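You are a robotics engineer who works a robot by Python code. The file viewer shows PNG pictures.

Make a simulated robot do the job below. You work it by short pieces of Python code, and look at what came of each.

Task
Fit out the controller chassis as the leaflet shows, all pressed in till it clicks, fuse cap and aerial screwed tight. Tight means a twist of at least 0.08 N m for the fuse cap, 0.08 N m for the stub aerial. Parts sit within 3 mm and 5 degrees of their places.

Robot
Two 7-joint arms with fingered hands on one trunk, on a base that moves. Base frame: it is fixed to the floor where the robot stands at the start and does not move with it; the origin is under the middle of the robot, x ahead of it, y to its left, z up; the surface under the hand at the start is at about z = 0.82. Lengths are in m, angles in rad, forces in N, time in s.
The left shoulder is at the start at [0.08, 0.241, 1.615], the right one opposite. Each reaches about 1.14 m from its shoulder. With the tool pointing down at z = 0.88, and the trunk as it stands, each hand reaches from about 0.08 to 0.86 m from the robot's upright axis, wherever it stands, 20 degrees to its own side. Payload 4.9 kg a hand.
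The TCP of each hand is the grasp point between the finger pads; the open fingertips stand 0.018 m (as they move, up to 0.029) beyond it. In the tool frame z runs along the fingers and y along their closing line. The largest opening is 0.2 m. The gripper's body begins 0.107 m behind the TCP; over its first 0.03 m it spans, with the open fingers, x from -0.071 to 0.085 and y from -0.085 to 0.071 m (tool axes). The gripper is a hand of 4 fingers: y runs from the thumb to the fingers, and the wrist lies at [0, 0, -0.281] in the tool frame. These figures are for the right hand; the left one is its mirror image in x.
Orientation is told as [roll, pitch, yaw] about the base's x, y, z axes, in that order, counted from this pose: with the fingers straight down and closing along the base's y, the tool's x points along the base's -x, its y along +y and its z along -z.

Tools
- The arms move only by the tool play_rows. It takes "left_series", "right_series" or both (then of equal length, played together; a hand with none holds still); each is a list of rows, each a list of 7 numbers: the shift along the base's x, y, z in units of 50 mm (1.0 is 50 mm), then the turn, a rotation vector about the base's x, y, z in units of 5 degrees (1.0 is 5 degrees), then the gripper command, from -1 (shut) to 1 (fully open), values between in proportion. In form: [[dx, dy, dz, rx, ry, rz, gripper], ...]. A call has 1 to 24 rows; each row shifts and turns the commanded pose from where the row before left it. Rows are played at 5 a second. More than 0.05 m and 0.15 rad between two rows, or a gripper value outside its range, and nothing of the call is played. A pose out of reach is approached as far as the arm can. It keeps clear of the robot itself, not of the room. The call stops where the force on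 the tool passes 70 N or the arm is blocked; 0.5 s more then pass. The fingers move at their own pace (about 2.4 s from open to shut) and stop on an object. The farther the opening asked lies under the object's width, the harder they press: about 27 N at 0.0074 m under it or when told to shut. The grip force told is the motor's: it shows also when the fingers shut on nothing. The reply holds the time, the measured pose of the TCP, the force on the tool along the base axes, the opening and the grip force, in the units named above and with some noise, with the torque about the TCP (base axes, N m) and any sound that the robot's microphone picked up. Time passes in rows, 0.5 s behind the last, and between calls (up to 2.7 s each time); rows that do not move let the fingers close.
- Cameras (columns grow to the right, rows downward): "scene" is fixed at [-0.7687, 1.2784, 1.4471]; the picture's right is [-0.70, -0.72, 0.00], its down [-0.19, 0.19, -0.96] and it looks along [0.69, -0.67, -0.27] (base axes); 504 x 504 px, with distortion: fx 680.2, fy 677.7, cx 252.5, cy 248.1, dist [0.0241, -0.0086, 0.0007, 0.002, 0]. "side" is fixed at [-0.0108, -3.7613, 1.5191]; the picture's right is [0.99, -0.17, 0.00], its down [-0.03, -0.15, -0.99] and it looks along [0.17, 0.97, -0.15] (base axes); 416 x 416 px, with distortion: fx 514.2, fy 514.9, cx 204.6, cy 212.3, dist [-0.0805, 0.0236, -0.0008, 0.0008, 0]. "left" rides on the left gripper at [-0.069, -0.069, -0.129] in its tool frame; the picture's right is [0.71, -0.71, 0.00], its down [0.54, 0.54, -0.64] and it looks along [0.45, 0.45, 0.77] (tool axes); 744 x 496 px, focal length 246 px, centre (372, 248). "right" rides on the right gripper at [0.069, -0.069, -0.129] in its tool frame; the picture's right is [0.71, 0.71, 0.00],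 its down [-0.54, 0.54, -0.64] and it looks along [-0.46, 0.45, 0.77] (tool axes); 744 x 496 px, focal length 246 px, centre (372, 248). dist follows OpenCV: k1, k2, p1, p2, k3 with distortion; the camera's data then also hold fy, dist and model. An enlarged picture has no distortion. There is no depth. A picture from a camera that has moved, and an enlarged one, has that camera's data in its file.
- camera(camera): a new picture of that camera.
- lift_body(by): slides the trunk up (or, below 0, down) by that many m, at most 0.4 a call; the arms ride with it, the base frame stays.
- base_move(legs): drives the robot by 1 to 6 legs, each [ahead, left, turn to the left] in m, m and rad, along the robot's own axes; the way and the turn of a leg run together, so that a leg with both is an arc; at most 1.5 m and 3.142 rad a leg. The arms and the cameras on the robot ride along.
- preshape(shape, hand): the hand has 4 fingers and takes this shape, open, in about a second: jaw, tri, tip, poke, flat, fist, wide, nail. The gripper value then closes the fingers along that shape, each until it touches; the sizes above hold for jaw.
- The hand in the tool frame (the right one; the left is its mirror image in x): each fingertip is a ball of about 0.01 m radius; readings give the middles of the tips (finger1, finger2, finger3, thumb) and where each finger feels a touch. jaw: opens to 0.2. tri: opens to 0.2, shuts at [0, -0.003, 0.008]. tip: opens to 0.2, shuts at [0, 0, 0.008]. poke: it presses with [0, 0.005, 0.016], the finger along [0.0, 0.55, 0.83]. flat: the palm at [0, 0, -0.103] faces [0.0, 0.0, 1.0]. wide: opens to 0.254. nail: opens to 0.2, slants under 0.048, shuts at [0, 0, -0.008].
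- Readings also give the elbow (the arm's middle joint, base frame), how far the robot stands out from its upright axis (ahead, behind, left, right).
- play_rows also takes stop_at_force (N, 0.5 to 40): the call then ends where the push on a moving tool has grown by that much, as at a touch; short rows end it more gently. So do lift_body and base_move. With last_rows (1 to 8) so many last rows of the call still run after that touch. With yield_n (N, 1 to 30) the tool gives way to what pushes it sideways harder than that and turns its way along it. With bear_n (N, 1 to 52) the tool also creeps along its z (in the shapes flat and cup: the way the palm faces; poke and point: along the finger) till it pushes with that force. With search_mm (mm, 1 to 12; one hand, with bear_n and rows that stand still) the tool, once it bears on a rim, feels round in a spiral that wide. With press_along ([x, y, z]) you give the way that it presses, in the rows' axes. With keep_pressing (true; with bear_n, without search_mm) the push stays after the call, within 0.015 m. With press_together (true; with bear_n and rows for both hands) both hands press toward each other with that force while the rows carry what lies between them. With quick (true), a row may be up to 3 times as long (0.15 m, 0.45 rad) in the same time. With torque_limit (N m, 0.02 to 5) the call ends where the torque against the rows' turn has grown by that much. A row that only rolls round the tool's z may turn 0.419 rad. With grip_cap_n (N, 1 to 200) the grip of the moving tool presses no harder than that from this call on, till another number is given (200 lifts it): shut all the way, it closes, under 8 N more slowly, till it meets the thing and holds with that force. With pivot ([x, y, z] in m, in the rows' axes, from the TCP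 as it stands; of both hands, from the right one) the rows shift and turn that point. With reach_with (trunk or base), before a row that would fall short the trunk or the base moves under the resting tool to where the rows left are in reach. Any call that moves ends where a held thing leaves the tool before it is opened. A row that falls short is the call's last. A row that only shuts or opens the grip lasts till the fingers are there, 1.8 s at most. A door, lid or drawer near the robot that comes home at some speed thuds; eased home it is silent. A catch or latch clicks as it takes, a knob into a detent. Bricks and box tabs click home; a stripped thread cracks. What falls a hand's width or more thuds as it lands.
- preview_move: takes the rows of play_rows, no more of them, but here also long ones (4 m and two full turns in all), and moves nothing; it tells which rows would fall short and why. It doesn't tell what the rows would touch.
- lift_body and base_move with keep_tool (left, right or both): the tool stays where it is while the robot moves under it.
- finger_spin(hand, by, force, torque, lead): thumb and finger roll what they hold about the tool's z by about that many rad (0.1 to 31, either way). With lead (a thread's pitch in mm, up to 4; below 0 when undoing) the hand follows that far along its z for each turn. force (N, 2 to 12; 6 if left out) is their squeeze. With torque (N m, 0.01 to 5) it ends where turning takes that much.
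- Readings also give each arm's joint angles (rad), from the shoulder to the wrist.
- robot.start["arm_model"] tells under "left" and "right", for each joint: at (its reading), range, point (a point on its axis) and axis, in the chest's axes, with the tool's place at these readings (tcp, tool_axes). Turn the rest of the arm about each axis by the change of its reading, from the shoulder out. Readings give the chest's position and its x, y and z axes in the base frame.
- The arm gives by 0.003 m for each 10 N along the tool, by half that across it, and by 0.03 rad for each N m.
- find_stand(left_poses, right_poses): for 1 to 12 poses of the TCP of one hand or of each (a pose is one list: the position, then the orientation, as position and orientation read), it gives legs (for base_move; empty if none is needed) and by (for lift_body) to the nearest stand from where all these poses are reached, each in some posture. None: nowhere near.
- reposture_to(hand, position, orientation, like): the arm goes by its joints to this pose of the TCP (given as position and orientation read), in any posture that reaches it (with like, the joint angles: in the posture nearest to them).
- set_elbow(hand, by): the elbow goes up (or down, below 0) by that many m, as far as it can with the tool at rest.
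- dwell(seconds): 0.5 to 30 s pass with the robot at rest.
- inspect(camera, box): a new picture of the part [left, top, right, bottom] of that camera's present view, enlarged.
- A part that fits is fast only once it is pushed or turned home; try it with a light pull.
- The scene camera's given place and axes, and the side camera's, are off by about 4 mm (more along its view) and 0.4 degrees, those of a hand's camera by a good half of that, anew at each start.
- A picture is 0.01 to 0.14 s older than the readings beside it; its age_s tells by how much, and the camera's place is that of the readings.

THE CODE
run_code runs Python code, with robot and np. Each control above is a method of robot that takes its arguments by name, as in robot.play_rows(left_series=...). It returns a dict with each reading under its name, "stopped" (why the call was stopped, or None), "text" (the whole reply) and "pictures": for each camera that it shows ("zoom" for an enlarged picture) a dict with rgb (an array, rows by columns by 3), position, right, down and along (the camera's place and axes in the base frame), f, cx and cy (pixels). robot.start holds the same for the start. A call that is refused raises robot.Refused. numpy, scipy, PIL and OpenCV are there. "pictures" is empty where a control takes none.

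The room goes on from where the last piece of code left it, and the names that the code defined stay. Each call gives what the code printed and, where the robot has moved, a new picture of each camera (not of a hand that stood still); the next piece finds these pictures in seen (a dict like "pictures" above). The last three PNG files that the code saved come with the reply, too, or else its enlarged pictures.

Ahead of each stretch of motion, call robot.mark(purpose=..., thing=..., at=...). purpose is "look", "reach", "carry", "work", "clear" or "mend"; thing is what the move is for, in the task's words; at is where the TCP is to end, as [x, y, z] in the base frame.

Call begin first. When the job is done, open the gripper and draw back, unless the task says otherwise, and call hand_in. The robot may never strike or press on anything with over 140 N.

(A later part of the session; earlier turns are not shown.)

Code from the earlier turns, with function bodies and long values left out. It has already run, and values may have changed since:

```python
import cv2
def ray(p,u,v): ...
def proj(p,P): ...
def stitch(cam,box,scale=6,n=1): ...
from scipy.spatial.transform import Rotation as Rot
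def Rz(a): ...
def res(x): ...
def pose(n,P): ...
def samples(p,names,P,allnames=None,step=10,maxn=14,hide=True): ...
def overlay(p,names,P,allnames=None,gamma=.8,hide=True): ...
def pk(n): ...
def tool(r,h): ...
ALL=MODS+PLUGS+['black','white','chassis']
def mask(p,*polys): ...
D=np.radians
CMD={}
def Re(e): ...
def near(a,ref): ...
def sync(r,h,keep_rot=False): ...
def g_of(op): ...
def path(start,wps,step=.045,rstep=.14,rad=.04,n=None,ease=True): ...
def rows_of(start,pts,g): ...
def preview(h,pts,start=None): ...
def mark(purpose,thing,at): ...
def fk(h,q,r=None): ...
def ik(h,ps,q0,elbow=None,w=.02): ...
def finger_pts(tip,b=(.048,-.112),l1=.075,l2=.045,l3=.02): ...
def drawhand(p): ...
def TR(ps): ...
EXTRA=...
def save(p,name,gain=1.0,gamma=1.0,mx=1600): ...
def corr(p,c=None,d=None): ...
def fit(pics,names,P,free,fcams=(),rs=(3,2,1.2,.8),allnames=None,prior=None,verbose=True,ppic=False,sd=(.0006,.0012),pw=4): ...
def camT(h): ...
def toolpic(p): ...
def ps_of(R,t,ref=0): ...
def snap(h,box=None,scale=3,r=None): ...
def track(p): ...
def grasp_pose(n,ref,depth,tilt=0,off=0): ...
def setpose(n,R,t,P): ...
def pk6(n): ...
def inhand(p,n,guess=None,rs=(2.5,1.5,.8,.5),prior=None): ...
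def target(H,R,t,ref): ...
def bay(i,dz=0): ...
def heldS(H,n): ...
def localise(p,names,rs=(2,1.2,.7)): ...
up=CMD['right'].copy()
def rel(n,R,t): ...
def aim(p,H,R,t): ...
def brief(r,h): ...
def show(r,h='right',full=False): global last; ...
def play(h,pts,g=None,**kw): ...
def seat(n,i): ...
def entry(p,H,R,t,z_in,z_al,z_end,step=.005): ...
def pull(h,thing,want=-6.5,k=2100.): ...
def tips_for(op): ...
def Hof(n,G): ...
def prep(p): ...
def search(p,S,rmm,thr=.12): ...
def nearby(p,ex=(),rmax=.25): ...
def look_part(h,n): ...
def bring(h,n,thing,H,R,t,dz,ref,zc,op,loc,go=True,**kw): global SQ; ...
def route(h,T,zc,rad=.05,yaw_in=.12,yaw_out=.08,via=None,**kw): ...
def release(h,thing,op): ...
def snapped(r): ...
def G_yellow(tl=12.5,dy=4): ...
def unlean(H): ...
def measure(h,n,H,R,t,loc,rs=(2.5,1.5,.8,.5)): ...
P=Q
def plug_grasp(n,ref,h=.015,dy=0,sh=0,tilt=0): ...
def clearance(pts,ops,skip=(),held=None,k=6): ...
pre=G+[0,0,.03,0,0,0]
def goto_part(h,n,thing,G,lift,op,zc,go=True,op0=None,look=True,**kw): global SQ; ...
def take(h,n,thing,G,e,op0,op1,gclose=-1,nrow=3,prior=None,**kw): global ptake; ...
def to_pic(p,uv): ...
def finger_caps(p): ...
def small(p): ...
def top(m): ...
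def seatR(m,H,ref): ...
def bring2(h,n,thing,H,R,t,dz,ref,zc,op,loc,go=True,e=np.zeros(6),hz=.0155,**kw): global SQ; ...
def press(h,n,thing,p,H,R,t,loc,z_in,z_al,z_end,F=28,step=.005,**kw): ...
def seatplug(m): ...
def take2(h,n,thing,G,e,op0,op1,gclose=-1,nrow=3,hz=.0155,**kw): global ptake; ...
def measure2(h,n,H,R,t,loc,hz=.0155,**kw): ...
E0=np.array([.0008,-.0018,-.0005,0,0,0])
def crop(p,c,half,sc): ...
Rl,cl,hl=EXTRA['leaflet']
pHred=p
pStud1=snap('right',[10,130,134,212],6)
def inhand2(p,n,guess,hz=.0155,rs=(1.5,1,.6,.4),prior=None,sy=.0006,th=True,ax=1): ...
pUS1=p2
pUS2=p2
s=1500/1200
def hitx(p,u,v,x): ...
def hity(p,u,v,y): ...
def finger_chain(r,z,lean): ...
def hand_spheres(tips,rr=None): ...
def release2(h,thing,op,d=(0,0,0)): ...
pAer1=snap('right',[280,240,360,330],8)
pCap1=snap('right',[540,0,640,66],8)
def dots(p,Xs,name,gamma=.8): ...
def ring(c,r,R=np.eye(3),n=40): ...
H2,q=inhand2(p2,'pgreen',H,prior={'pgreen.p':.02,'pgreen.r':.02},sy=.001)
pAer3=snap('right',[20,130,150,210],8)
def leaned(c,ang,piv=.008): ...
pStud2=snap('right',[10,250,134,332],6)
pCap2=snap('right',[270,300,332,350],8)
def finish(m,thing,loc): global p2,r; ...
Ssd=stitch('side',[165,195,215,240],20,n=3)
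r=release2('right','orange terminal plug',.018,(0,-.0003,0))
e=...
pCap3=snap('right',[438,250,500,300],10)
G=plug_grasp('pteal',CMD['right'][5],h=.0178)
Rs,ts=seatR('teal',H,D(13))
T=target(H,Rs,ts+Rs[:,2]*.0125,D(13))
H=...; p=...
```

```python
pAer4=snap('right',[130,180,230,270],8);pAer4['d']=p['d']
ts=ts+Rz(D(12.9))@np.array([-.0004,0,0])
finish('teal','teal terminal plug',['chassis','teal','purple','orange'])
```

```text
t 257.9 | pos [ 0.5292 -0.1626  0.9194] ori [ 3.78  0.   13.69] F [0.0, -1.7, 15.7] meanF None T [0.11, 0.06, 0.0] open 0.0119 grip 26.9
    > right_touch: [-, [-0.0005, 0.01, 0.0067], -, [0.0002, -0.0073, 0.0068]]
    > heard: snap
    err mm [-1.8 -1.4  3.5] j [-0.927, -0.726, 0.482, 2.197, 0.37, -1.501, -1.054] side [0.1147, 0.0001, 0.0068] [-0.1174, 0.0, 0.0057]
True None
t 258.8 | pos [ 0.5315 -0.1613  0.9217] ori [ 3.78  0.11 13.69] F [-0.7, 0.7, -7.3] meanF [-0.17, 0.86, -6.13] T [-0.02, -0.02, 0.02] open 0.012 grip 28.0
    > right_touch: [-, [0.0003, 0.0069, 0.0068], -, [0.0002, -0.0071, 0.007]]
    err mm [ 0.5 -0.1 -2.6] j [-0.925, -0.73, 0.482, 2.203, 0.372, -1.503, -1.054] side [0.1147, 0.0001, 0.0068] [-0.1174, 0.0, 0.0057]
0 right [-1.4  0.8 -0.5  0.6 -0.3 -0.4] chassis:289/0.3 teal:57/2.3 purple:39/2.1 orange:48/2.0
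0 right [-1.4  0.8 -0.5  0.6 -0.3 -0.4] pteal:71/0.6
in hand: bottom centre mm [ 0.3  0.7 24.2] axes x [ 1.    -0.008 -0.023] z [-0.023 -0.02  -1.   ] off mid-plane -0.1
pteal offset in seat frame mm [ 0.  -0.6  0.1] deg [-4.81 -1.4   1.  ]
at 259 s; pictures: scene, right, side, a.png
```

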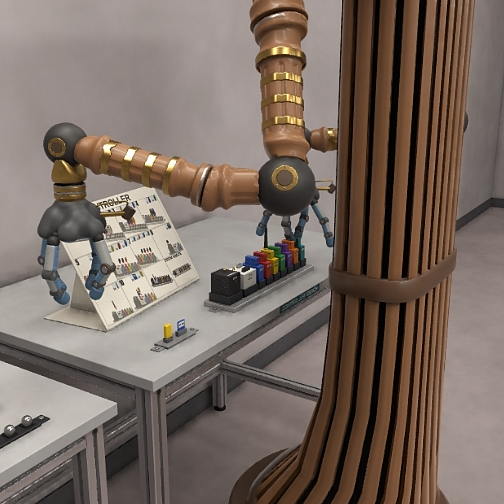

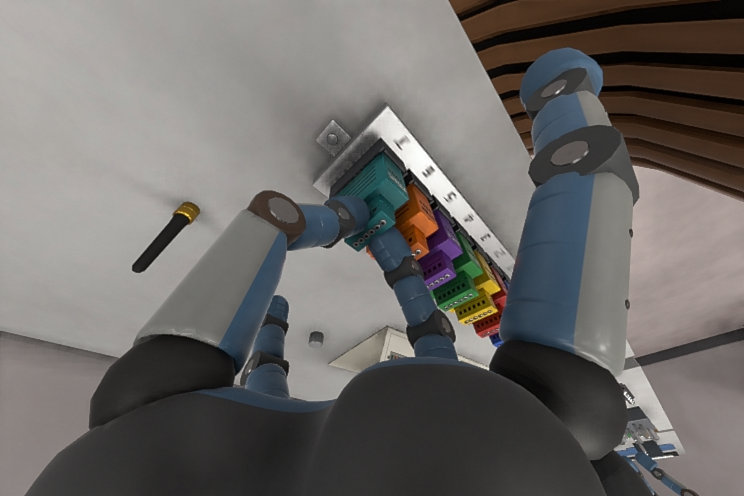

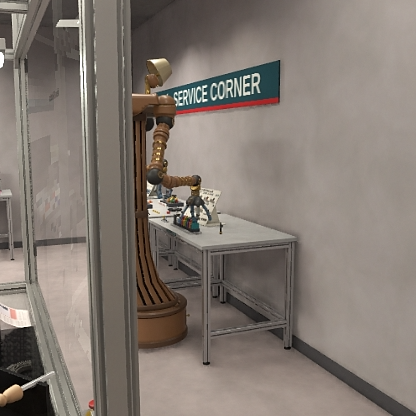

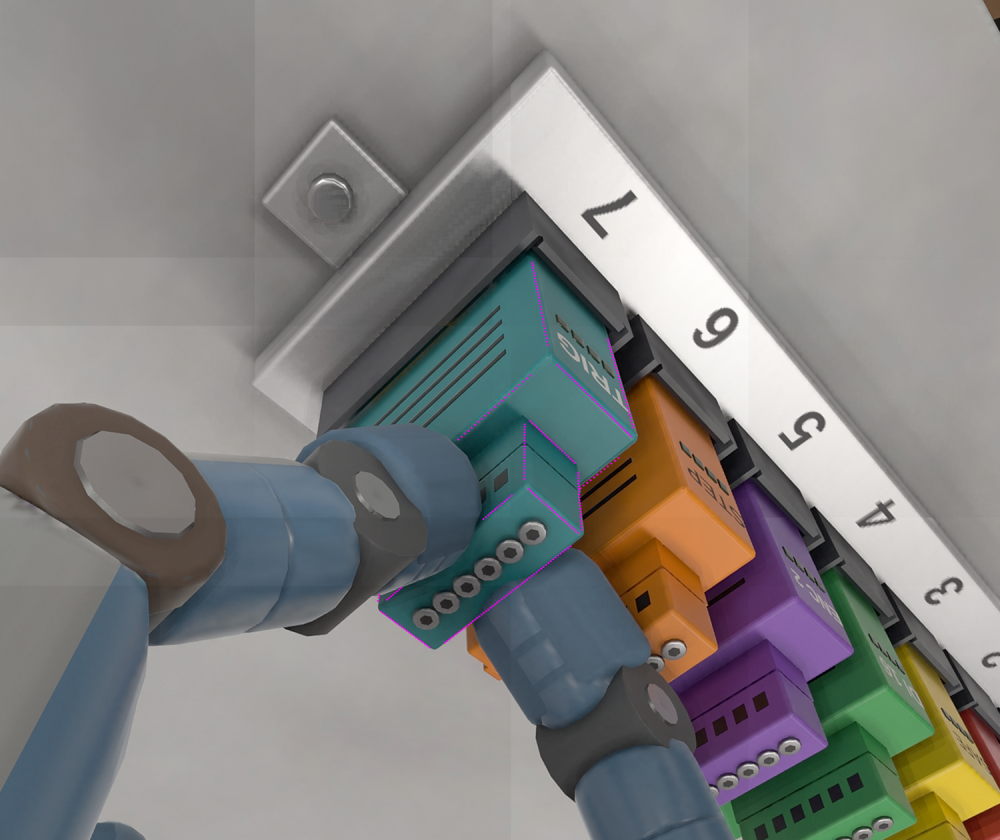

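```python
seatplug('teal')
from scipy.optimize import least_squares
from scipy.ndimage import map_coordinates,gaussian_filter
def rev_edges(R,t,spec,C):
    # spec: list of ('rim',r,z,mode) mode near/far/all ; ('side',r0,z0,r1,z1)
    c=R.T@(C-t);a0=np.arctan2(c[1],c[0]);dh=np.hypot(c[0],c[1]);X=[];T=[]
    for s in spec:
        if s[0]=='rim':
            _,r,z,m=s[:4];al=np.arccos(min(1,r/dh))
            A={'near':np.linspace(-al,al,17)*.93,'far':np.pi+np.linspace(-1,1,17)*(np.pi-al)*.93,'all':np.linspace(0,2*np.pi,32,endpoint=False)}[m]+a0
            for a in A: X.append([r*np.cos(a),r*np.sin(a),z]);T.append([-np.sin(a),np.cos(a),0])
        else:
            _,r0,z0,r1,z1=s[:5];n=s[5] if len(s)>5 else 6;k=(r1-r0)/(z1-z0);rc=r0+k*(c[2]-z0);al=np.arccos(np.clip(rc/dh,-1,1))
            for sg in(1,-1):
                a=a0+sg*al
                for u in np.linspace(.1,.9,n):
                    r=r0+(r1-r0)*u;X.append([r*np.cos(a),r*np.sin(a),z0+(z1-z0)*u]);T.append([k*np.cos(a),k*np.sin(a),1])
    return np.array(X)@R.T+t,np.array(T)@R.T
def gimg(p,sig=1.2):
    if 'lg' not in p:
        a=np.log(p['rgb'].astype(np.float32)+8);p['lg']=[gaussian_filter(a[...,i],sig) for i in range(3)]
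        h=p['rgb'].astype(float);p['blue']=cv2.dilate(((h[...,2]>h[...,0]*1.35+4)&(h[...,1]>h[...,0]*1.15)&(h[...,2]<h[...,1]*1.55)).astype(np.uint8),np.ones((9,9),np.uint8))
    return p['lg']
def cfit(pics,gen,x0,sd,rs=(1.5,1,.6,.4),extra=None,noblue=False,thr=.012,verbose=True):
    # gen(x,C,i)->(X,T) ; rs in mm
    x=np.array(x0,float);x0=x.copy();sd=np.array(sd,float);qs=[corr(p) for p in pics]
    for rr in rs:
        obs=[]
        for i,(p,q) in enumerate(zip(pics,qs)):
            C=np.array(q['position']);X,T=gen(x,C,i);uv=proj(q,X);d=proj(q,X+T*1e-4)-uv;d/=np.linalg.norm(d,axis=1)[:,None]+1e-12;nn=np.c_[-d[:,1],d[:,0]]
            mm=q['f']/((X-C)@np.array(q['along']))*1e-3;L=gimg(p);Hh,Ww=L[0].shape;keep=[];tg=[]
            for j in range(len(X)):
                w=max(3,rr*mm[j]);s=np.arange(-w,w+.01,.25);pp=uv[j]+s[:,None]*nn[j]
                if pp.min()<4 or pp[:,0].max()>Ww-4 or pp[:,1].max()>Hh-4: continue
                if noblue and p['blue'][pp[:,1].astype(int),pp[:,0].astype(int)].mean()>.6: continue
                if 'ex' in p and p['ex'][int(uv[j,1]),int(uv[j,0])]: continue
                g=np.sqrt(sum(np.gradient(np.mean([map_coordinates(l,(pp+o*d[j])[:,::-1].T,order=1) for o in(-2,0,2)],0),s)**2 for l in L)/3)
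                k=np.argmax(g*np.exp(-.5*(s/w)**2))
                if g[k]<thr or k in(0,len(s)-1): continue
                keep.append(j);tg.append(pp[k])
            obs.append((np.array(keep,int),np.array(tg).reshape(-1,2),nn[keep],mm[keep]))
        def res(x,split=False):
            o=[]
            for i,(q,(k,tg,nn,mm)) in enumerate(zip(qs,obs)):
                X,T=gen(x,np.array(q['position']),i)
                o.append(((proj(q,X[k])-tg)*nn).sum(1)/mm if len(k) else np.zeros(0))
            if split: return o
            return np.r_[np.concatenate(o)/.15,(x-x0)/sd,extra(x) if extra else []]
        x=least_squares(res,x,x_scale=sd,loss='soft_l1').x
    if verbose: print('n/rms mm',[(len(o),round(float(np.sqrt(np.mean(o**2))),2) if len(o) else 0) for o in res(x,True)])
    return x
def cshow(pics,gen,x,name,gamma=.7,half=None,size=520):
    ims=[]
    for i,p in enumerate(pics):
        q=corr(p);X,T=gen(x,np.array(q['position']),i);uv=proj(q,X);c=(uv.min(0)+uv.max(0))/2;hf=half or (uv.max(0)-uv.min(0)).max()*.65;sc=size/2/hf
        M=np.array([[sc,0,size/2-c[0]*sc],[0,sc,size/2-c[1]*sc]]);im=cv2.warpAffine(np.clip(255*(p['rgb']/255.)**gamma,0,255).astype(np.uint8),M,(size,size),flags=cv2.INTER_CUBIC)
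        for u,v in (uv-c)*sc+size/2: cv2.circle(im,(int(round(u*16)),int(round(v*16))),22,(255,0,255),-1,cv2.LINE_AA,4)
        ims.append(im)
    while len(ims)>3 and len(ims)%3: ims.append(ims[0]*0)
    save(np.vstack([np.hstack(ims[i:i+3]) for i in range(0,len(ims),3)]),name)
I3=np.eye(3)
def capspec(R,Hc,ch=.001): return [('rim',R,0,'near'),('rim',R,Hc-ch,'near'),('rim',R-ch,Hc,'far'),('side',R+.0002,.001,R+.0002,Hc-.002)]
gc=lambda x,C,i: rev_edges(I3,np.array([x[0],x[1],P['zt']]),capspec(x[2],x[3]),C)
xc=cfit([pCap1,pCap2,pCap3],gc,[.774,.057,.012,.018],[.005,.005,.003,.003],rs=(3,2,1,.6,.4));print(xc.round(4))
cshow([pCap1,pCap2,pCap3],gc,xc,'a.png')
def aerspec(x): return [('rim',x[0],0,'near'),('side',x[0],0,x[0],x[1]-.001,5),('side',x[2],x[1]+.002,x[3],x[4]-.004,12),('rim',x[3]-.0015,x[4],'far')]
ga=lambda x,C,i: rev_edges(I3,np.array([x[0],x[1],P['zt']]),aerspec(x[2:]),C)
xa=cfit([pAer1,pAer3,pAer4],ga,[.7079,-.2228,.009,.016,.0065,.0045,.0864],[.005,.005,.003,.0001,.003,.003,.003],rs=(2,1,.6,.4));print(xa.round(4))
cshow([pAer1,pAer3,pAer4],ga,xa,'b.png')
```

```text
n/rms mm [(48, 0.18), (60, 0.34), (59, 0.25)]
[0.7727 0.0576 0.0122 0.0194]
n/rms mm [(68, 0.09), (61, 0.21), (62, 0.2)]
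[ 0.7081 -0.2226  0.0087  0.016   0.0063  0.0044  0.0868]
at 259 s; pictures: a.png, b.png
```

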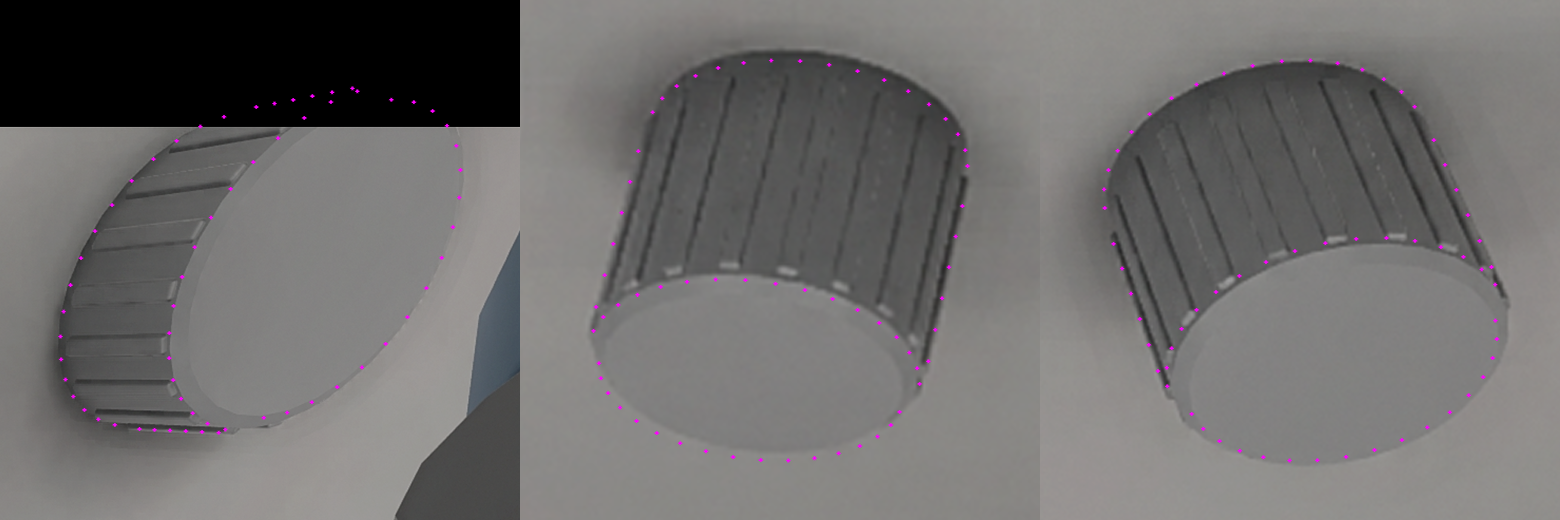

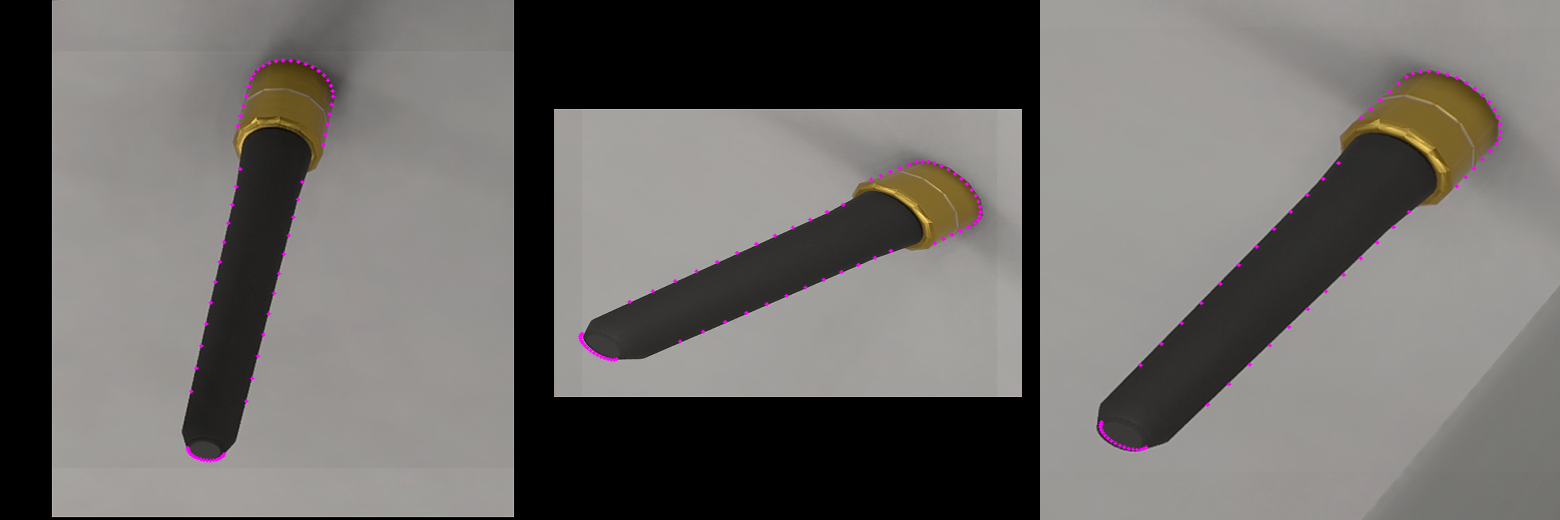

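```python
Rb_,tb_=pose('black',P);tb_=tb_+Rb_[:,2]*P['blackH'];Rw_,tw_=pose('white',P);tw_=tw_+Rw_[:,2]*P['whiteH']
print(tb_,tw_)
def studspec(r,h,ch=.001): return [('rim',r,0,'near'),('side',r,0,r,h-ch,4),('rim',r-ch*.7,h-ch*.2,'far')]
gb=lambda x,C,i: rev_edges(Rb_,tb_+Rb_@np.array([x[0],x[1],x[4]]),studspec(x[2],x[3]),C)
xb=cfit([pStud1,pStud2],gb,[.006,0,.0045,.009,0],[.005,.005,.002,.003,.0003],rs=(3,2,1,.6,.4));print(xb.round(4))
cshow([pStud1,pStud2],gb,xb,'a.png',half=170)
gw=lambda x,C,i: rev_edges(Rw_,tw_+Rw_@np.array([x[0],x[1],x[4]]),studspec(x[2],x[3],.0008),C)
xw=cfit([pUS1,pUS2,pStud2],gw,[.015,.014,.003,.008,0],[.005,.005,.002,.003,.0003],rs=(3,2,1,.6,.4));print(xw.round(4))
cshow([pUS1,pUS2,pStud2],gw,xw,'b.png',half=90)
```

```text
[0.4514 0.1829 0.9095] [0.4663 0.1144 0.8979]
n/rms mm [(42, 0.11), (42, 0.1)]
[ 0.0042 -0.0006  0.0039  0.0079 -0.    ]
n/rms mm [(42, 0.06), (42, 0.06), (39, 0.23)]
[ 0.0145  0.015   0.0028  0.0075 -0.0003]
at 259 s; pictures: a.png, b.png
```

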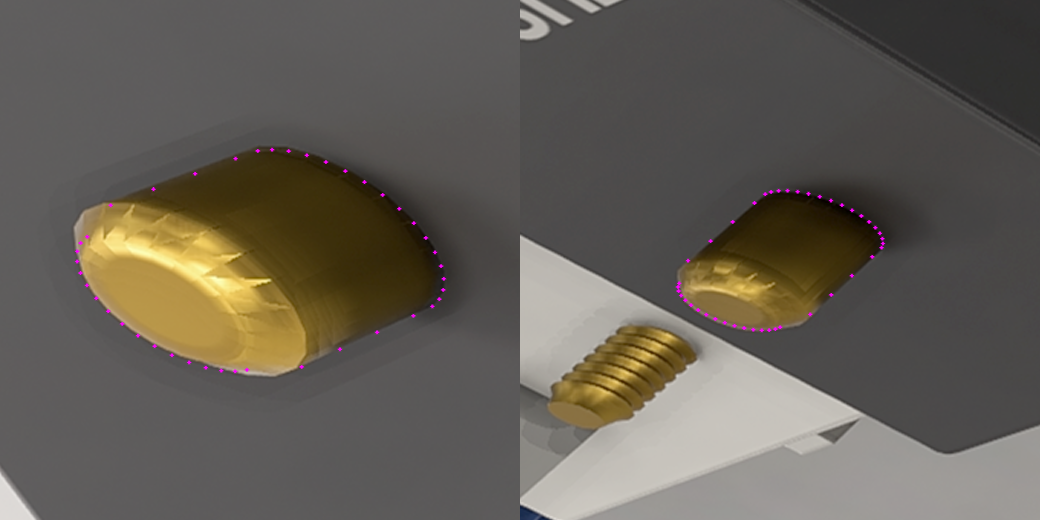

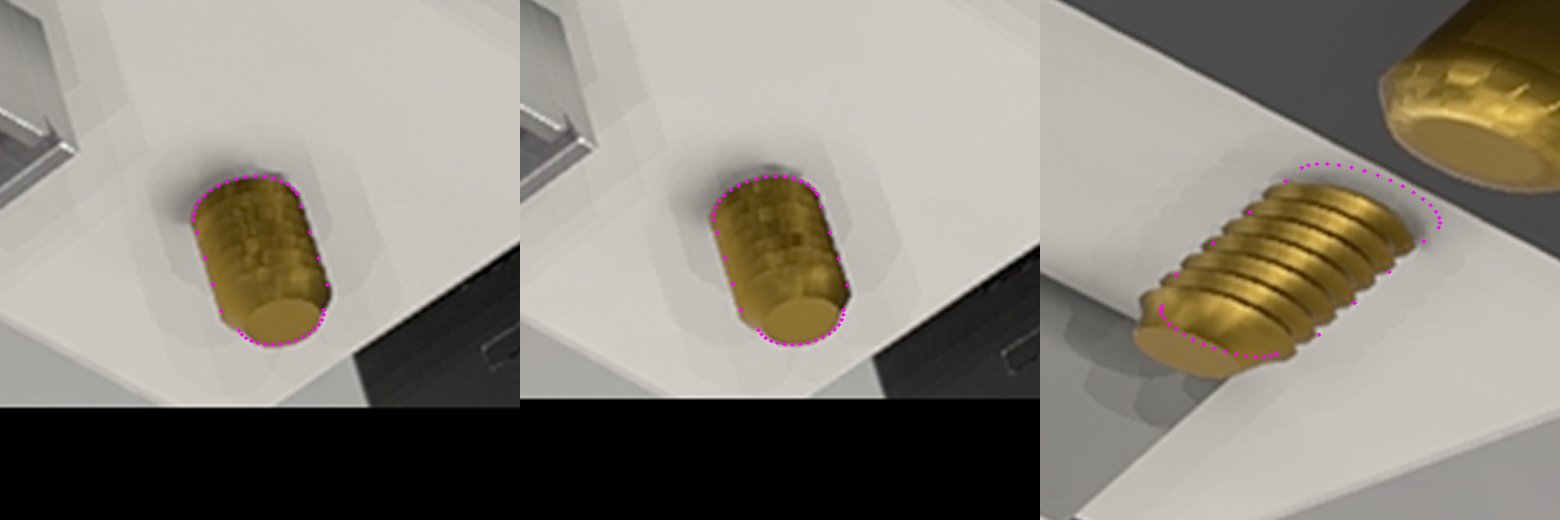

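```python
EXTRA['cap']=(I3,np.array([xc[0],xc[1],P['zt']+.0098]),np.array([.0125,.0125,.0098]))
# leaflet's back leg and foot, as thin plates
print(EXTRA['leafstand'][0].round(3))
for yw in(13,5,0):
    Gc=np.array([xc[0],xc[1],P['zt']+.0145+.008,0,0,D(yw)]);print(yw)
    SQ=False;clearance([Gc+[0,0,.1,0,0,0],Gc+[0,0,.05,0,0,0],Gc],.04,skip=['cap']);SQ='both';clearance([Gc],.02,skip=['cap'])
Gc=np.array([xc[0],xc[1],P['zt']+.0145+.008,0,0,D(10)])
pts=route('right',Gc+[0,0,.035,0,0,0],.955,rad=.03,yaw_in=0,yaw_out=0);SQ=False
clearance(pts[1:],.04,k=9);print(np.round(pts,3))
```

```text
[[ 0.944 -0.331  0.   ]
 [ 0.331  0.944  0.   ]
 [ 0.     0.     1.   ]]
13
clearance mm: [('leaflet', -4, 0.0), ('table', 4, 2.0), ('leafstand', 35, 1.0), ('chassis', 87, 2.0), ('yellow', 96, 1.25), ('red', 100, 2.0)]
clearance mm: [('table', 4, 0.0), ('leaflet', 5, 0.0), ('leafstand', 42, 0.0), ('chassis', 87, 0.0), ('yellow', 96, 0.0), ('red', 100, 0.0)]
5
clearance mm: [('leaflet', 0, 0.0), ('table', 4, 2.0), ('leafstand', 36, 1.0), ('chassis', 89, 2.0), ('red', 98, 2.0), ('yellow', 101, 2.0)]
clearance mm: [('table', 4, 0.0), ('leaflet', 5, 0.0), ('leafstand', 44, 0.0), ('chassis', 89, 0.0), ('red', 98, 0.0), ('yellow', 101, 0.0)]
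0
clearance mm: [('leaflet', 3, 0.0), ('table', 4, 2.0), ('leafstand', 38, 1.0), ('chassis', 91, 2.0), ('red', 100, 2.0), ('blue', 105, 1.25)]
clearance mm: [('table', 4, 0.0), ('leaflet', 5, 0.0), ('leafstand', 46, 0.0), ('chassis', 91, 0.0), ('red', 100, 0.0), ('blue', 105, 0.0)]
clearance mm: [('leaflet', -3, 6.75), ('pteal', 21, 0.0), ('cap', 24, 9.0), ('porange', 24, 0.0), ('ppurple', 28, 0.0), ('leafstand', 35, 8.25), ('teal', 35, 0.0), ('pgreen', 39, 3.75), ('orange', 39, 0.0)]
[[ 0.533 -0.16   0.947  0.066  0.002  0.236]
 [ 0.562 -0.134  0.955  0.058  0.002  0.228]
 [ 0.592 -0.106  0.955  0.05   0.001  0.221]
 [ 0.623 -0.078  0.955  0.041  0.001  0.213]
 [ 0.653 -0.05   0.955  0.033  0.001  0.205]
 [ 0.684 -0.023  0.955  0.024  0.001  0.197]
 [ 0.715  0.005  0.955  0.016  0.     0.189]
 [ 0.745  0.033  0.955  0.008  0.     0.182]
 [ 0.771  0.056  0.939  0.     0.     0.175]
 [ 0.773  0.058  0.898  0.     0.     0.175]
 [ 0.773  0.058  0.879  0.     0.     0.175]]
at 259 s; pictures: none, as the robot has not moved
```

```python
Ssd['cam']='side'
try:
    a=corr(Ssd)
except Exception as ex:
    print('corr',ex);a=Ssd
def hitplane(p,u,v,R,c,off):
    d=ray(p,u,v);o=np.array(p['position']);n=R[:,0];return o+d*(off-(o-c)@n)/(d@n)
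q=corr(pHred);s=q['rgb'].shape[1]/1400
for u,v in [(221,514),(210,517),(160,640),(113,750)]: print(((hitplane(q,u*s,v*s,Rl,cl,.002)-cl)@Rl).round(4))
Gc=np.array([xc[0],xc[1],P['zt']+.0145+.008,0,0,D(5)]);pre=Gc+[0,0,.035,0,0,0]
a0=CMD['right'].copy();up=a0.copy();up[2]=.955
w1=np.array([.70,-.045,.945,0,0,D(8)]);w2=pre+[-.002,-.006,.018,0,0,0]
pts=path(a0,[up,w1,w2,pre],rad=[.03,.1,.02]);SQ=False
clearance(pts[1:],.04,k=9);print(np.round(pts,3));preview('right',pts)
```

```text
Traceback (most recent call last):
  File "code133", line 8, in <module>
    q=corr(pHred);s=q['rgb'].shape[1]/1400
                    ~^^^^^^^
KeyError: 'rgb'
at 259 s; pictures: none, as the robot has not moved
```

```python
q=corr(pHred);s=pHred['rgb'].shape[1]/1400
for u,v in [(221,514),(210,517),(160,640),(113,750)]: print(((hitplane(q,u*s,v*s,Rl,cl,.002)-cl)@Rl).round(4))
Gc=np.array([xc[0],xc[1],P['zt']+.0145+.008,0,0,D(5)]);pre=Gc+[0,0,.035,0,0,0]
a0=CMD['right'].copy();up=a0.copy();up[2]=.955
w1=np.array([.70,-.045,.945,0,0,D(8)]);w2=pre+[-.002,-.006,.018,0,0,0]
pts=path(a0,[up,w1,w2,pre],rad=[.03,.1,.02]);SQ=False
clearance(pts[1:],.04,k=9);print(np.round(pts,3));print(robot.preview_move(right_series=rows_of(a0,pts,0))['text'][:200])
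```

```text
[ 0.002  -0.2047 -0.15  ]
[ 0.002  -0.2099 -0.1479]
[ 0.002  -0.2057 -0.0814]
[ 0.002  -0.2035 -0.0322]
clearance mm: [('leaflet', 4, 8.0), ('pteal', 22, 0.0), ('porange', 24, 0.0), ('cap', 24, 8.0), ('ppurple', 25, 3.5), ('pgreen', 30, 3.75), ('teal', 36, 0.0), ('leafstand', 36, 8.0), ('orange', 38, 0.0)]
[[ 0.533 -0.16   0.947  0.066  0.002  0.235]
 [ 0.565 -0.138  0.953  0.053  0.001  0.217]
 [ 0.599 -0.114  0.951  0.04   0.001  0.197]
 [ 0.633 -0.091  0.949  0.027  0.001  0.178]
 [ 0.666 -0.066  0.945  0.015  0.     0.159]
 [ 0.696 -0.04   0.938  0.006  0.     0.14 ]
 [ 0.724 -0.011  0.928  0.001  0.     0.121]
 [ 0.747  0.02   0.913  0.     0.     0.104]
 [ 0.769  0.05   0.895  0.     0.     0.089]
 [ 0.773  0.058  0.879  0.     0.     0.087]]
every row is in reach
right fingertips at the last pose, as now bent (base frame): [[0.658, 0.046, 0.872], [0.771, 0.07, 0.873], [0.889, 0.067, 0.874], [0.773, 0.044, 0.873]]
at 259 s; pictures: scene, side
```

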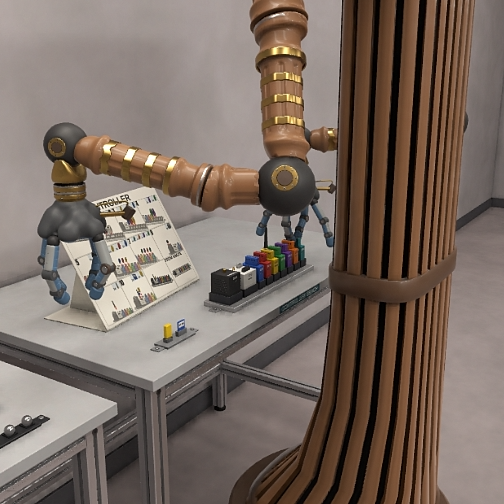

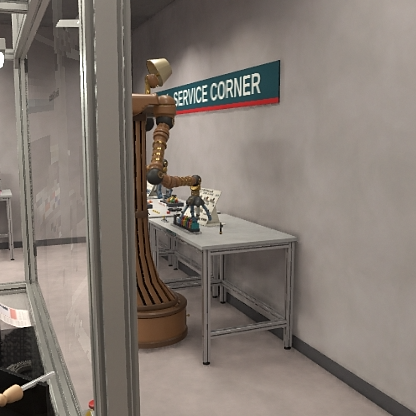

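```python
EXTRA['leaflet']=(Rl,cl+Rl@np.array([.002,.004,0]),np.array([.004,.213,.1524]))
r=release2('right','teal terminal plug',.018,(0,-.0003,-.001))
if r['right_finger_force']<3:
    a0=CMD['right'].copy();up=a0.copy();up[2]=.955
    pts=path(a0,[up,w1,w2,pre],rad=[.03,.1,.02])
    mark('reach','fuse cap',Gc[:3])
    r=play('right',pts,g=[g_of(.018)]+[g_of(.038)]*(len(pts)-1))
    p=snap('right',[0,0,744,400],3)
    save(overlay(p,['chassis','green','yellow','red','blue','pblue','pred','pyellow','pgreen','white','black'],P,ALL),'a.png',mx=1400)
```

```text
t 259.7 | pos [ 0.529  -0.1624  0.9237] ori [ 3.9   0.   13.69] F [0.0, -0.2, -0.2] meanF None T [0.01, -0.04, 0.01] open 0.0161 grip 0.0
    > right_touch: [-, [0.0005, 0.019, 0.0081], -, -]
    err mm [-2.  -0.9  0.4] j [-0.925, -0.73, 0.483, 2.206, 0.372, -1.506, -1.054] side [0.1147, 0.0001, 0.0068] [-0.1174, 0.0, 0.0057]
t 262.2 | pos [0.773  0.0555 0.8806] ori [-0.17  0.06  5.1 ] F [-0.2, -0.1, 0.2] meanF None T [0.0, 0.02, -0.01] open 0.0386 grip 0.1
    err mm [ 0.3 -2.1  1.4] j [-1.031, 0.199, 0.878, 1.496, -0.152, -1.625, -1.286] side [0.1459, -0.0006, -0.0134] [-0.1451, 0.0004, -0.0135]
at 262 s; pictures: scene, right, side, a.png
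```

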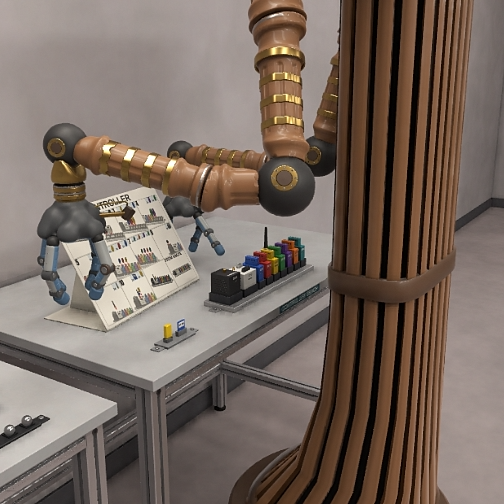

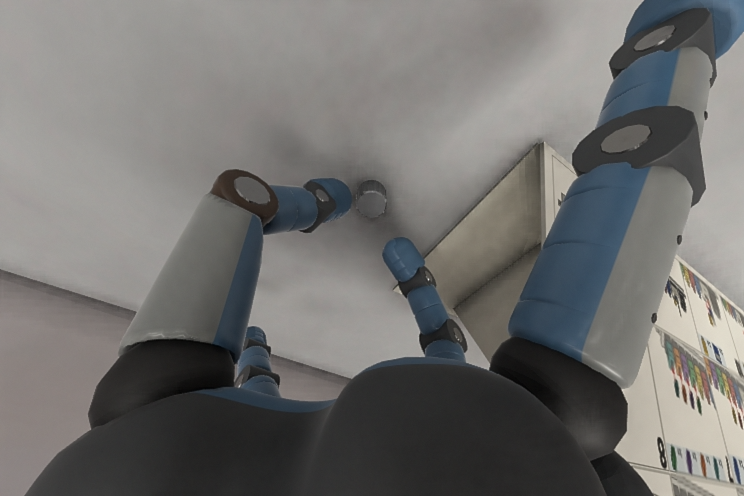

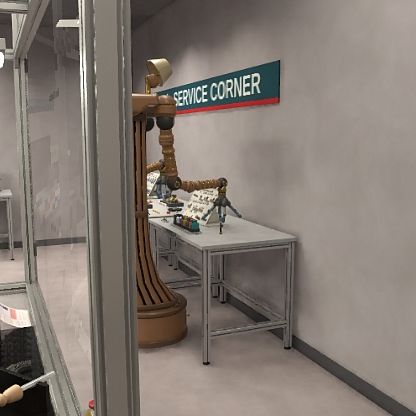

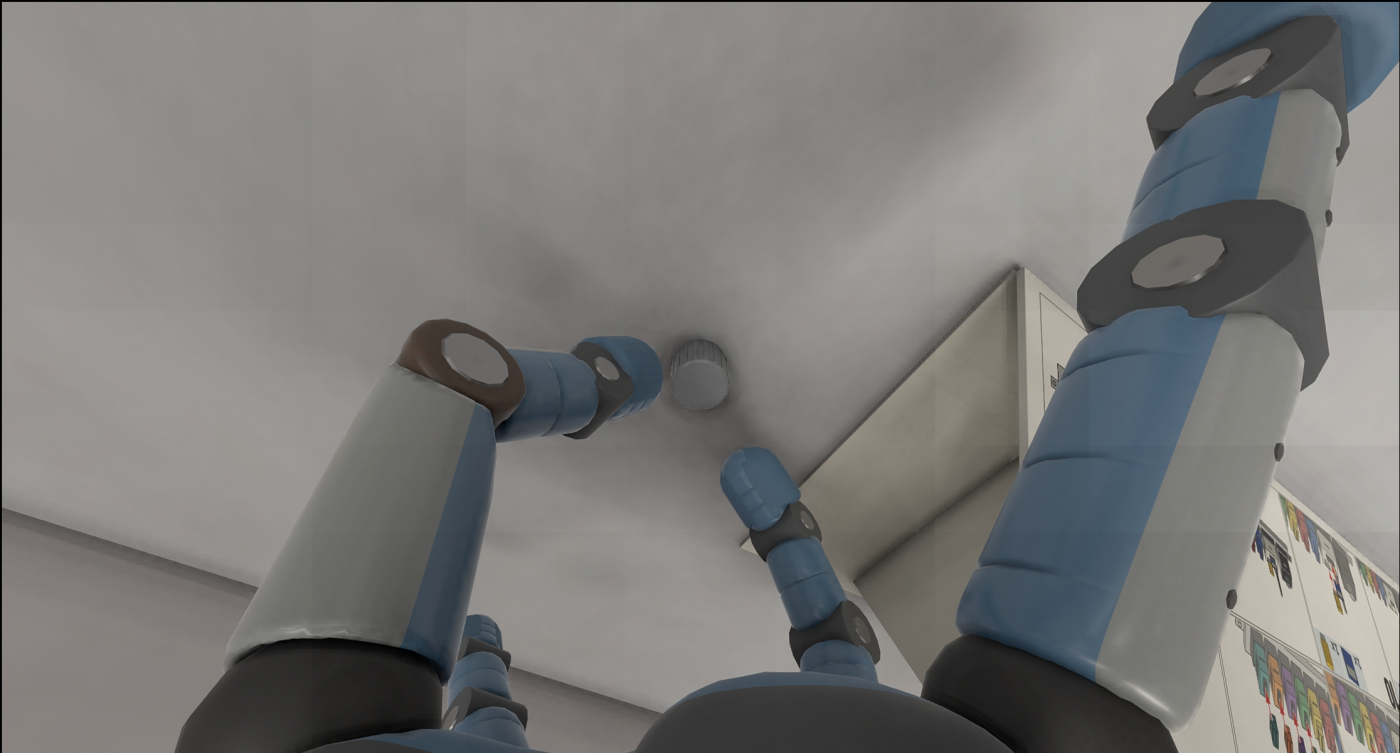

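```python
z=snap('right',[340,165,402,230],10)
g2=lambda x,C,i: rev_edges(I3,np.array(x[:3]),capspec(x[3],x[4]),C)
x=cfit([z],g2,[xc[0],xc[1],P['zt'],.0122,.0196],[.003,.003,.0007,.0002,.0004],rs=(2,1,.6,.4));print(x.round(4))
cshow([z],g2,x,'a.png',size=700)
Rt,tt=toolpic(z);print(ps_of(Rt,tt,0).round(4),CMD['right'])
Sx=stitch('scene',[235,228,310,285],16,n=2);save(Sx,'b.png',gamma=.7)
```

```text
n/rms mm [(63, 0.17)]
[0.7729 0.0573 0.8217 0.0122 0.0198]
[ 0.7742  0.056   0.8797 -0.0005  0.003   0.0886] [0.7727 0.0576 0.8792 0.     0.     0.0873]
at 262 s; pictures: a.png, b.png
```

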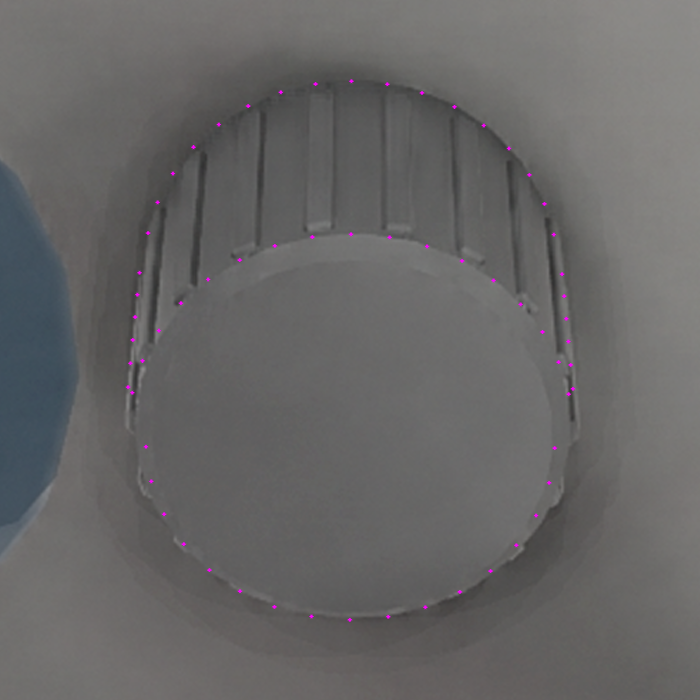

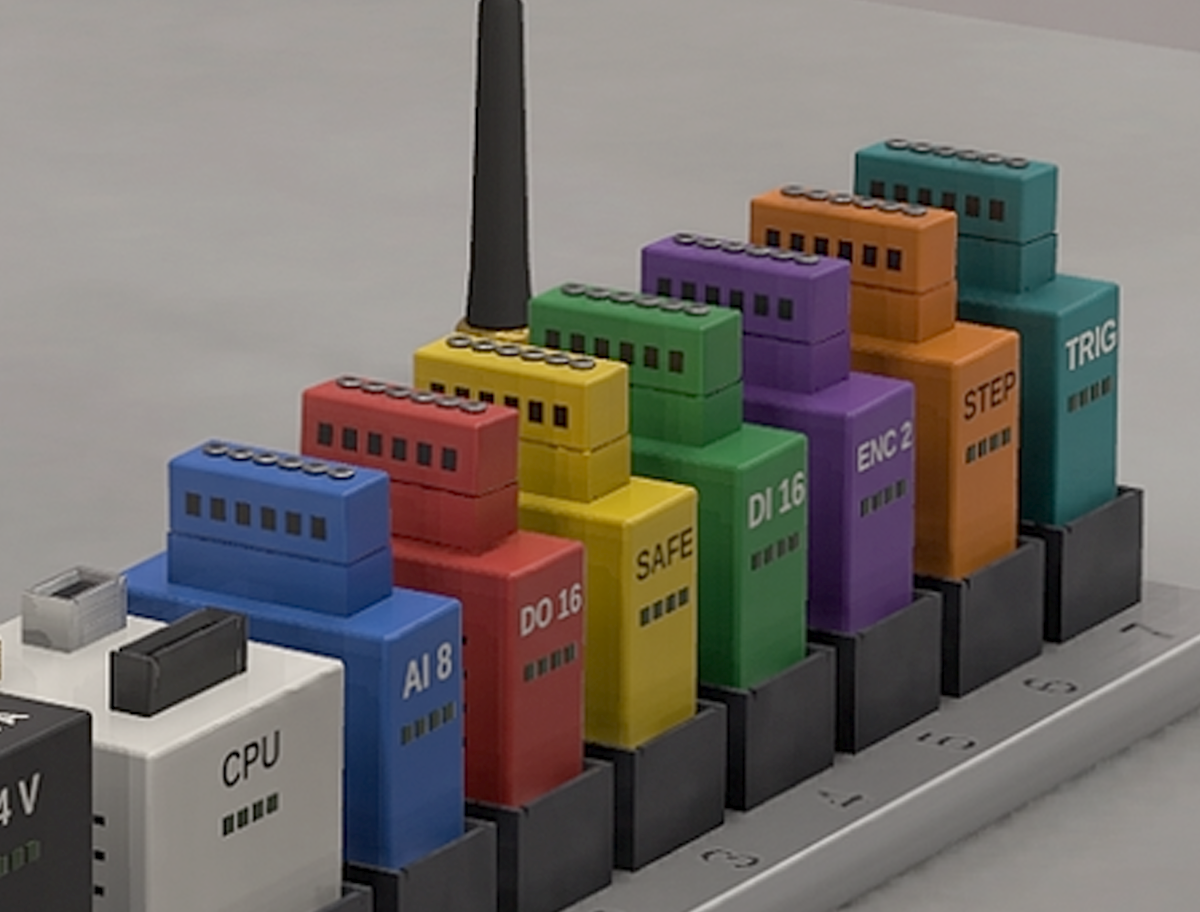

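```python
e=ps_of(Rt,tt,CMD['right'][5])-CMD['right'];e[3:5]*=.4;e[5]=0
Gc=np.array([x[0],x[1],P['zt']+.0142+.008,0,0,D(5)])
pts=list(path(CMD['right'],[Gc-e],n=3))
for q_ in pts: q_[:2]=pts[-1][:2];q_[3:]=pts[-1][3:]
mark('reach','fuse cap',Gc[:3])
r=play('right',pts+[pts[-1]]*2,g=[g_of(.036)]*3+[g_of(.035),-1])
print(r['right_fingertips'])
CR,CH=.0123,.020
def held_rev(z,spec,guess,sd=(.002,.001,.002,.03,.03),rs=(2,1,.6,.4),sy=.0005):
    Rt,tt=toolpic(z);tips=np.array(z['tips']);m=(tips[1]+tips[3])/2
    def Hx(x): return Rot.from_rotvec([x[3],x[4],0]).as_matrix()@np.diag([1.,-1,-1]),np.array(x[:3])
    def gen(x,C,i):
        Rr,t=Hx(x);return rev_edges(Rt@Rr,tt+Rt@t,spec,C)
    def ex(x):
        Rr,t=Hx(x);c=t+Rr[:,2]*(m[2]-t[2])/Rr[2,2];return [(c[1]-m[1])/sy*3]
    x=cfit([z],gen,guess,sd,rs=rs,extra=ex,noblue=True)
    print('held: bottom mm',(x[:3]*1000).round(1),'tilt deg',np.degrees(x[3:5]).round(2),'tips mid',(m*1000).round(1))
    return Hx(x),x,gen
z=snap('right',[330,180,412,262],10)
Hc,xh,gen=held_rev(z,capspec(CR,CH),[0,0,.0222,0,0])
cshow([z],gen,xh,'a.png',size=800)
```

```text
t 265.3 | pos [0.7712 0.0593 0.8423] ori [-0.17 -0.11  5.1 ] F [0.9, -0.4, -0.2] meanF [-0.12, -0.13, 0.3] T [-0.03, 0.01, 0.0] open 0.0191 grip 27.0
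    > right_touch: [-, [0.0005, 0.0118, 0.0078], -, [0.0, -0.0114, 0.0084]]
    err mm [-0.2  0.4 -1.1] j [-1.045, 0.208, 0.909, 1.403, -0.164, -1.529, -1.292] side [0.1217, 0.0001, 0.0039] [-0.1223, 0.0002, 0.0034]
[[0.1217, 0.0001, 0.0039], [-0.0001, 0.0182, 0.0084], [-0.1223, 0.0002, 0.0034], [-0.0009, -0.018, 0.0074]]
n/rms mm [(38, 0.18)]
held: bottom mm [ 0.1 -0.3 20.8] tilt deg [ 2.91 -0.22] tips mid [-0.5  0.1  7.9]
at 265 s; pictures: scene, right, side, a.png
```

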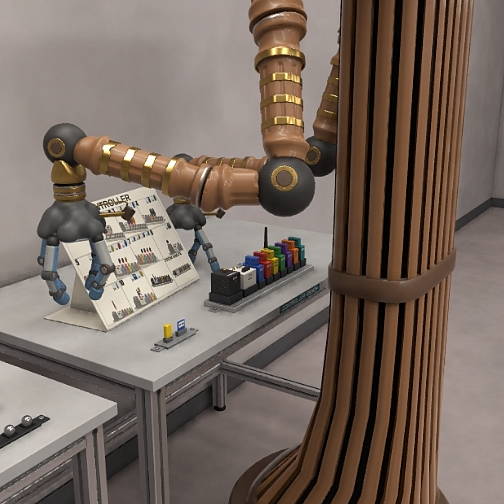

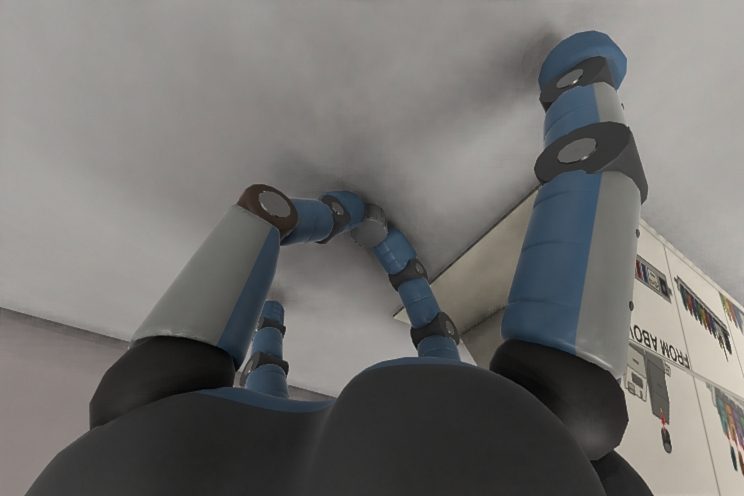

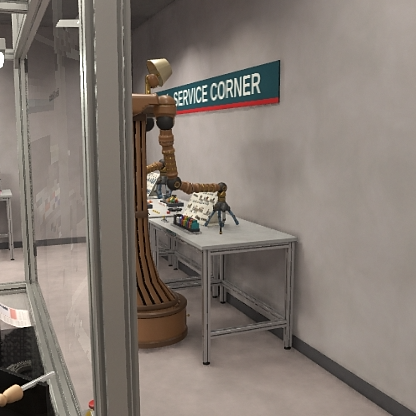

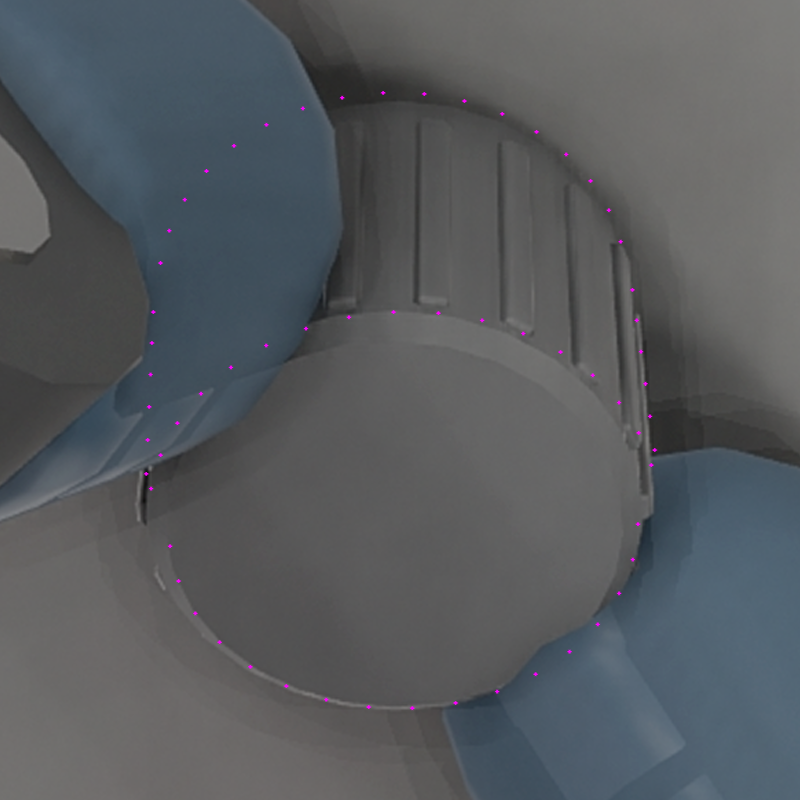

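```python
def capspec2(R=.0122,Hc=.0198): return [('rim',R,0.0002,'near'),('rim',R,Hc-.001,'near'),('rim',R-.0011,Hc,'near'),('rim',R-.0009,Hc-.0001,'far'),('side',R+.0003,.001,R+.0003,Hc-.002)]
zcap0=z
Hc,xh,gen=held_rev(z,capspec2(),[-.0003,0,.0208,0,0],sd=(.002,.001,.002,.003,.003),rs=(.8,.5,.3))
cshow([z],gen,xh,'a.png',size=700)
stud=tb_+Rb_@np.array([xb[0],xb[1],0]);print(stud)
T=np.r_[stud+[0,0,.008+.008+xh[2]],0,0,D(10)]
a0=CMD['right'].copy()
w=[a0+[0,-.002,.035,0,0,0],np.array([.72,.0,.955,0,0,D(5)]),np.array([.54,.03,.975,0,0,D(7)]),T+[0,0,.025,0,0,0],T-E0]
pts=path(a0,w,rad=[.02,.06,.12,.025]);SQ='both'
heldC=[(np.array([0,0,xh[2]-.01]),.016)]
clearance(pts,.016,skip=['cap','table'],held=heldC,k=9);print(np.round(pts,3))
clearance([T-[0,0,.016,0,0,0]],.016,skip=['cap'])
```

```text
n/rms mm [(47, 0.11)]
held: bottom mm [-0.2  0.7 21.4] tilt deg [0.07 0.78] tips mid [-0.5  0.1  7.9]
[0.4556 0.1833 0.9095]
clearance mm: [('leaflet', 9, 0.0), ('black', 10, 12.0), ('pyellow', 29, 4.75), ('pblue', 32, 8.25), ('pred', 32, 5.5), ('leafstand', 32, 12.0), ('white', 38, 12.0), ('yellow', 44, 4.75), ('pgreen', 46, 4.5)]
[[ 0.771  0.057  0.866  0.    -0.001  0.087]
 [ 0.757  0.041  0.9    0.    -0.001  0.087]
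 [ 0.736  0.02   0.929  0.    -0.     0.088]
 [ 0.703  0.008  0.951  0.    -0.     0.091]
 [ 0.664  0.009  0.961  0.    -0.     0.098]
 [ 0.623  0.016  0.966  0.     0.     0.106]
 [ 0.584  0.028  0.97   0.     0.     0.115]
 [ 0.548  0.048  0.972  0.     0.     0.126]
 [ 0.518  0.077  0.974  0.     0.     0.138]
 [ 0.495  0.111  0.973  0.     0.     0.15 ]
 [ 0.475  0.147  0.973  0.     0.     0.162]
 [ 0.456  0.182  0.965  0.     0.     0.174]
 [ 0.455  0.185  0.947  0.     0.     0.175]]
clearance mm: [('black', 3, 0.0), ('white', 23, 0.0), ('leafstand', 29, 0.0), ('leaflet', 54, 0.0), ('chassis', 55, 0.0), ('pblue', 68, 0.0)]
at 265 s; pictures: a.png
```

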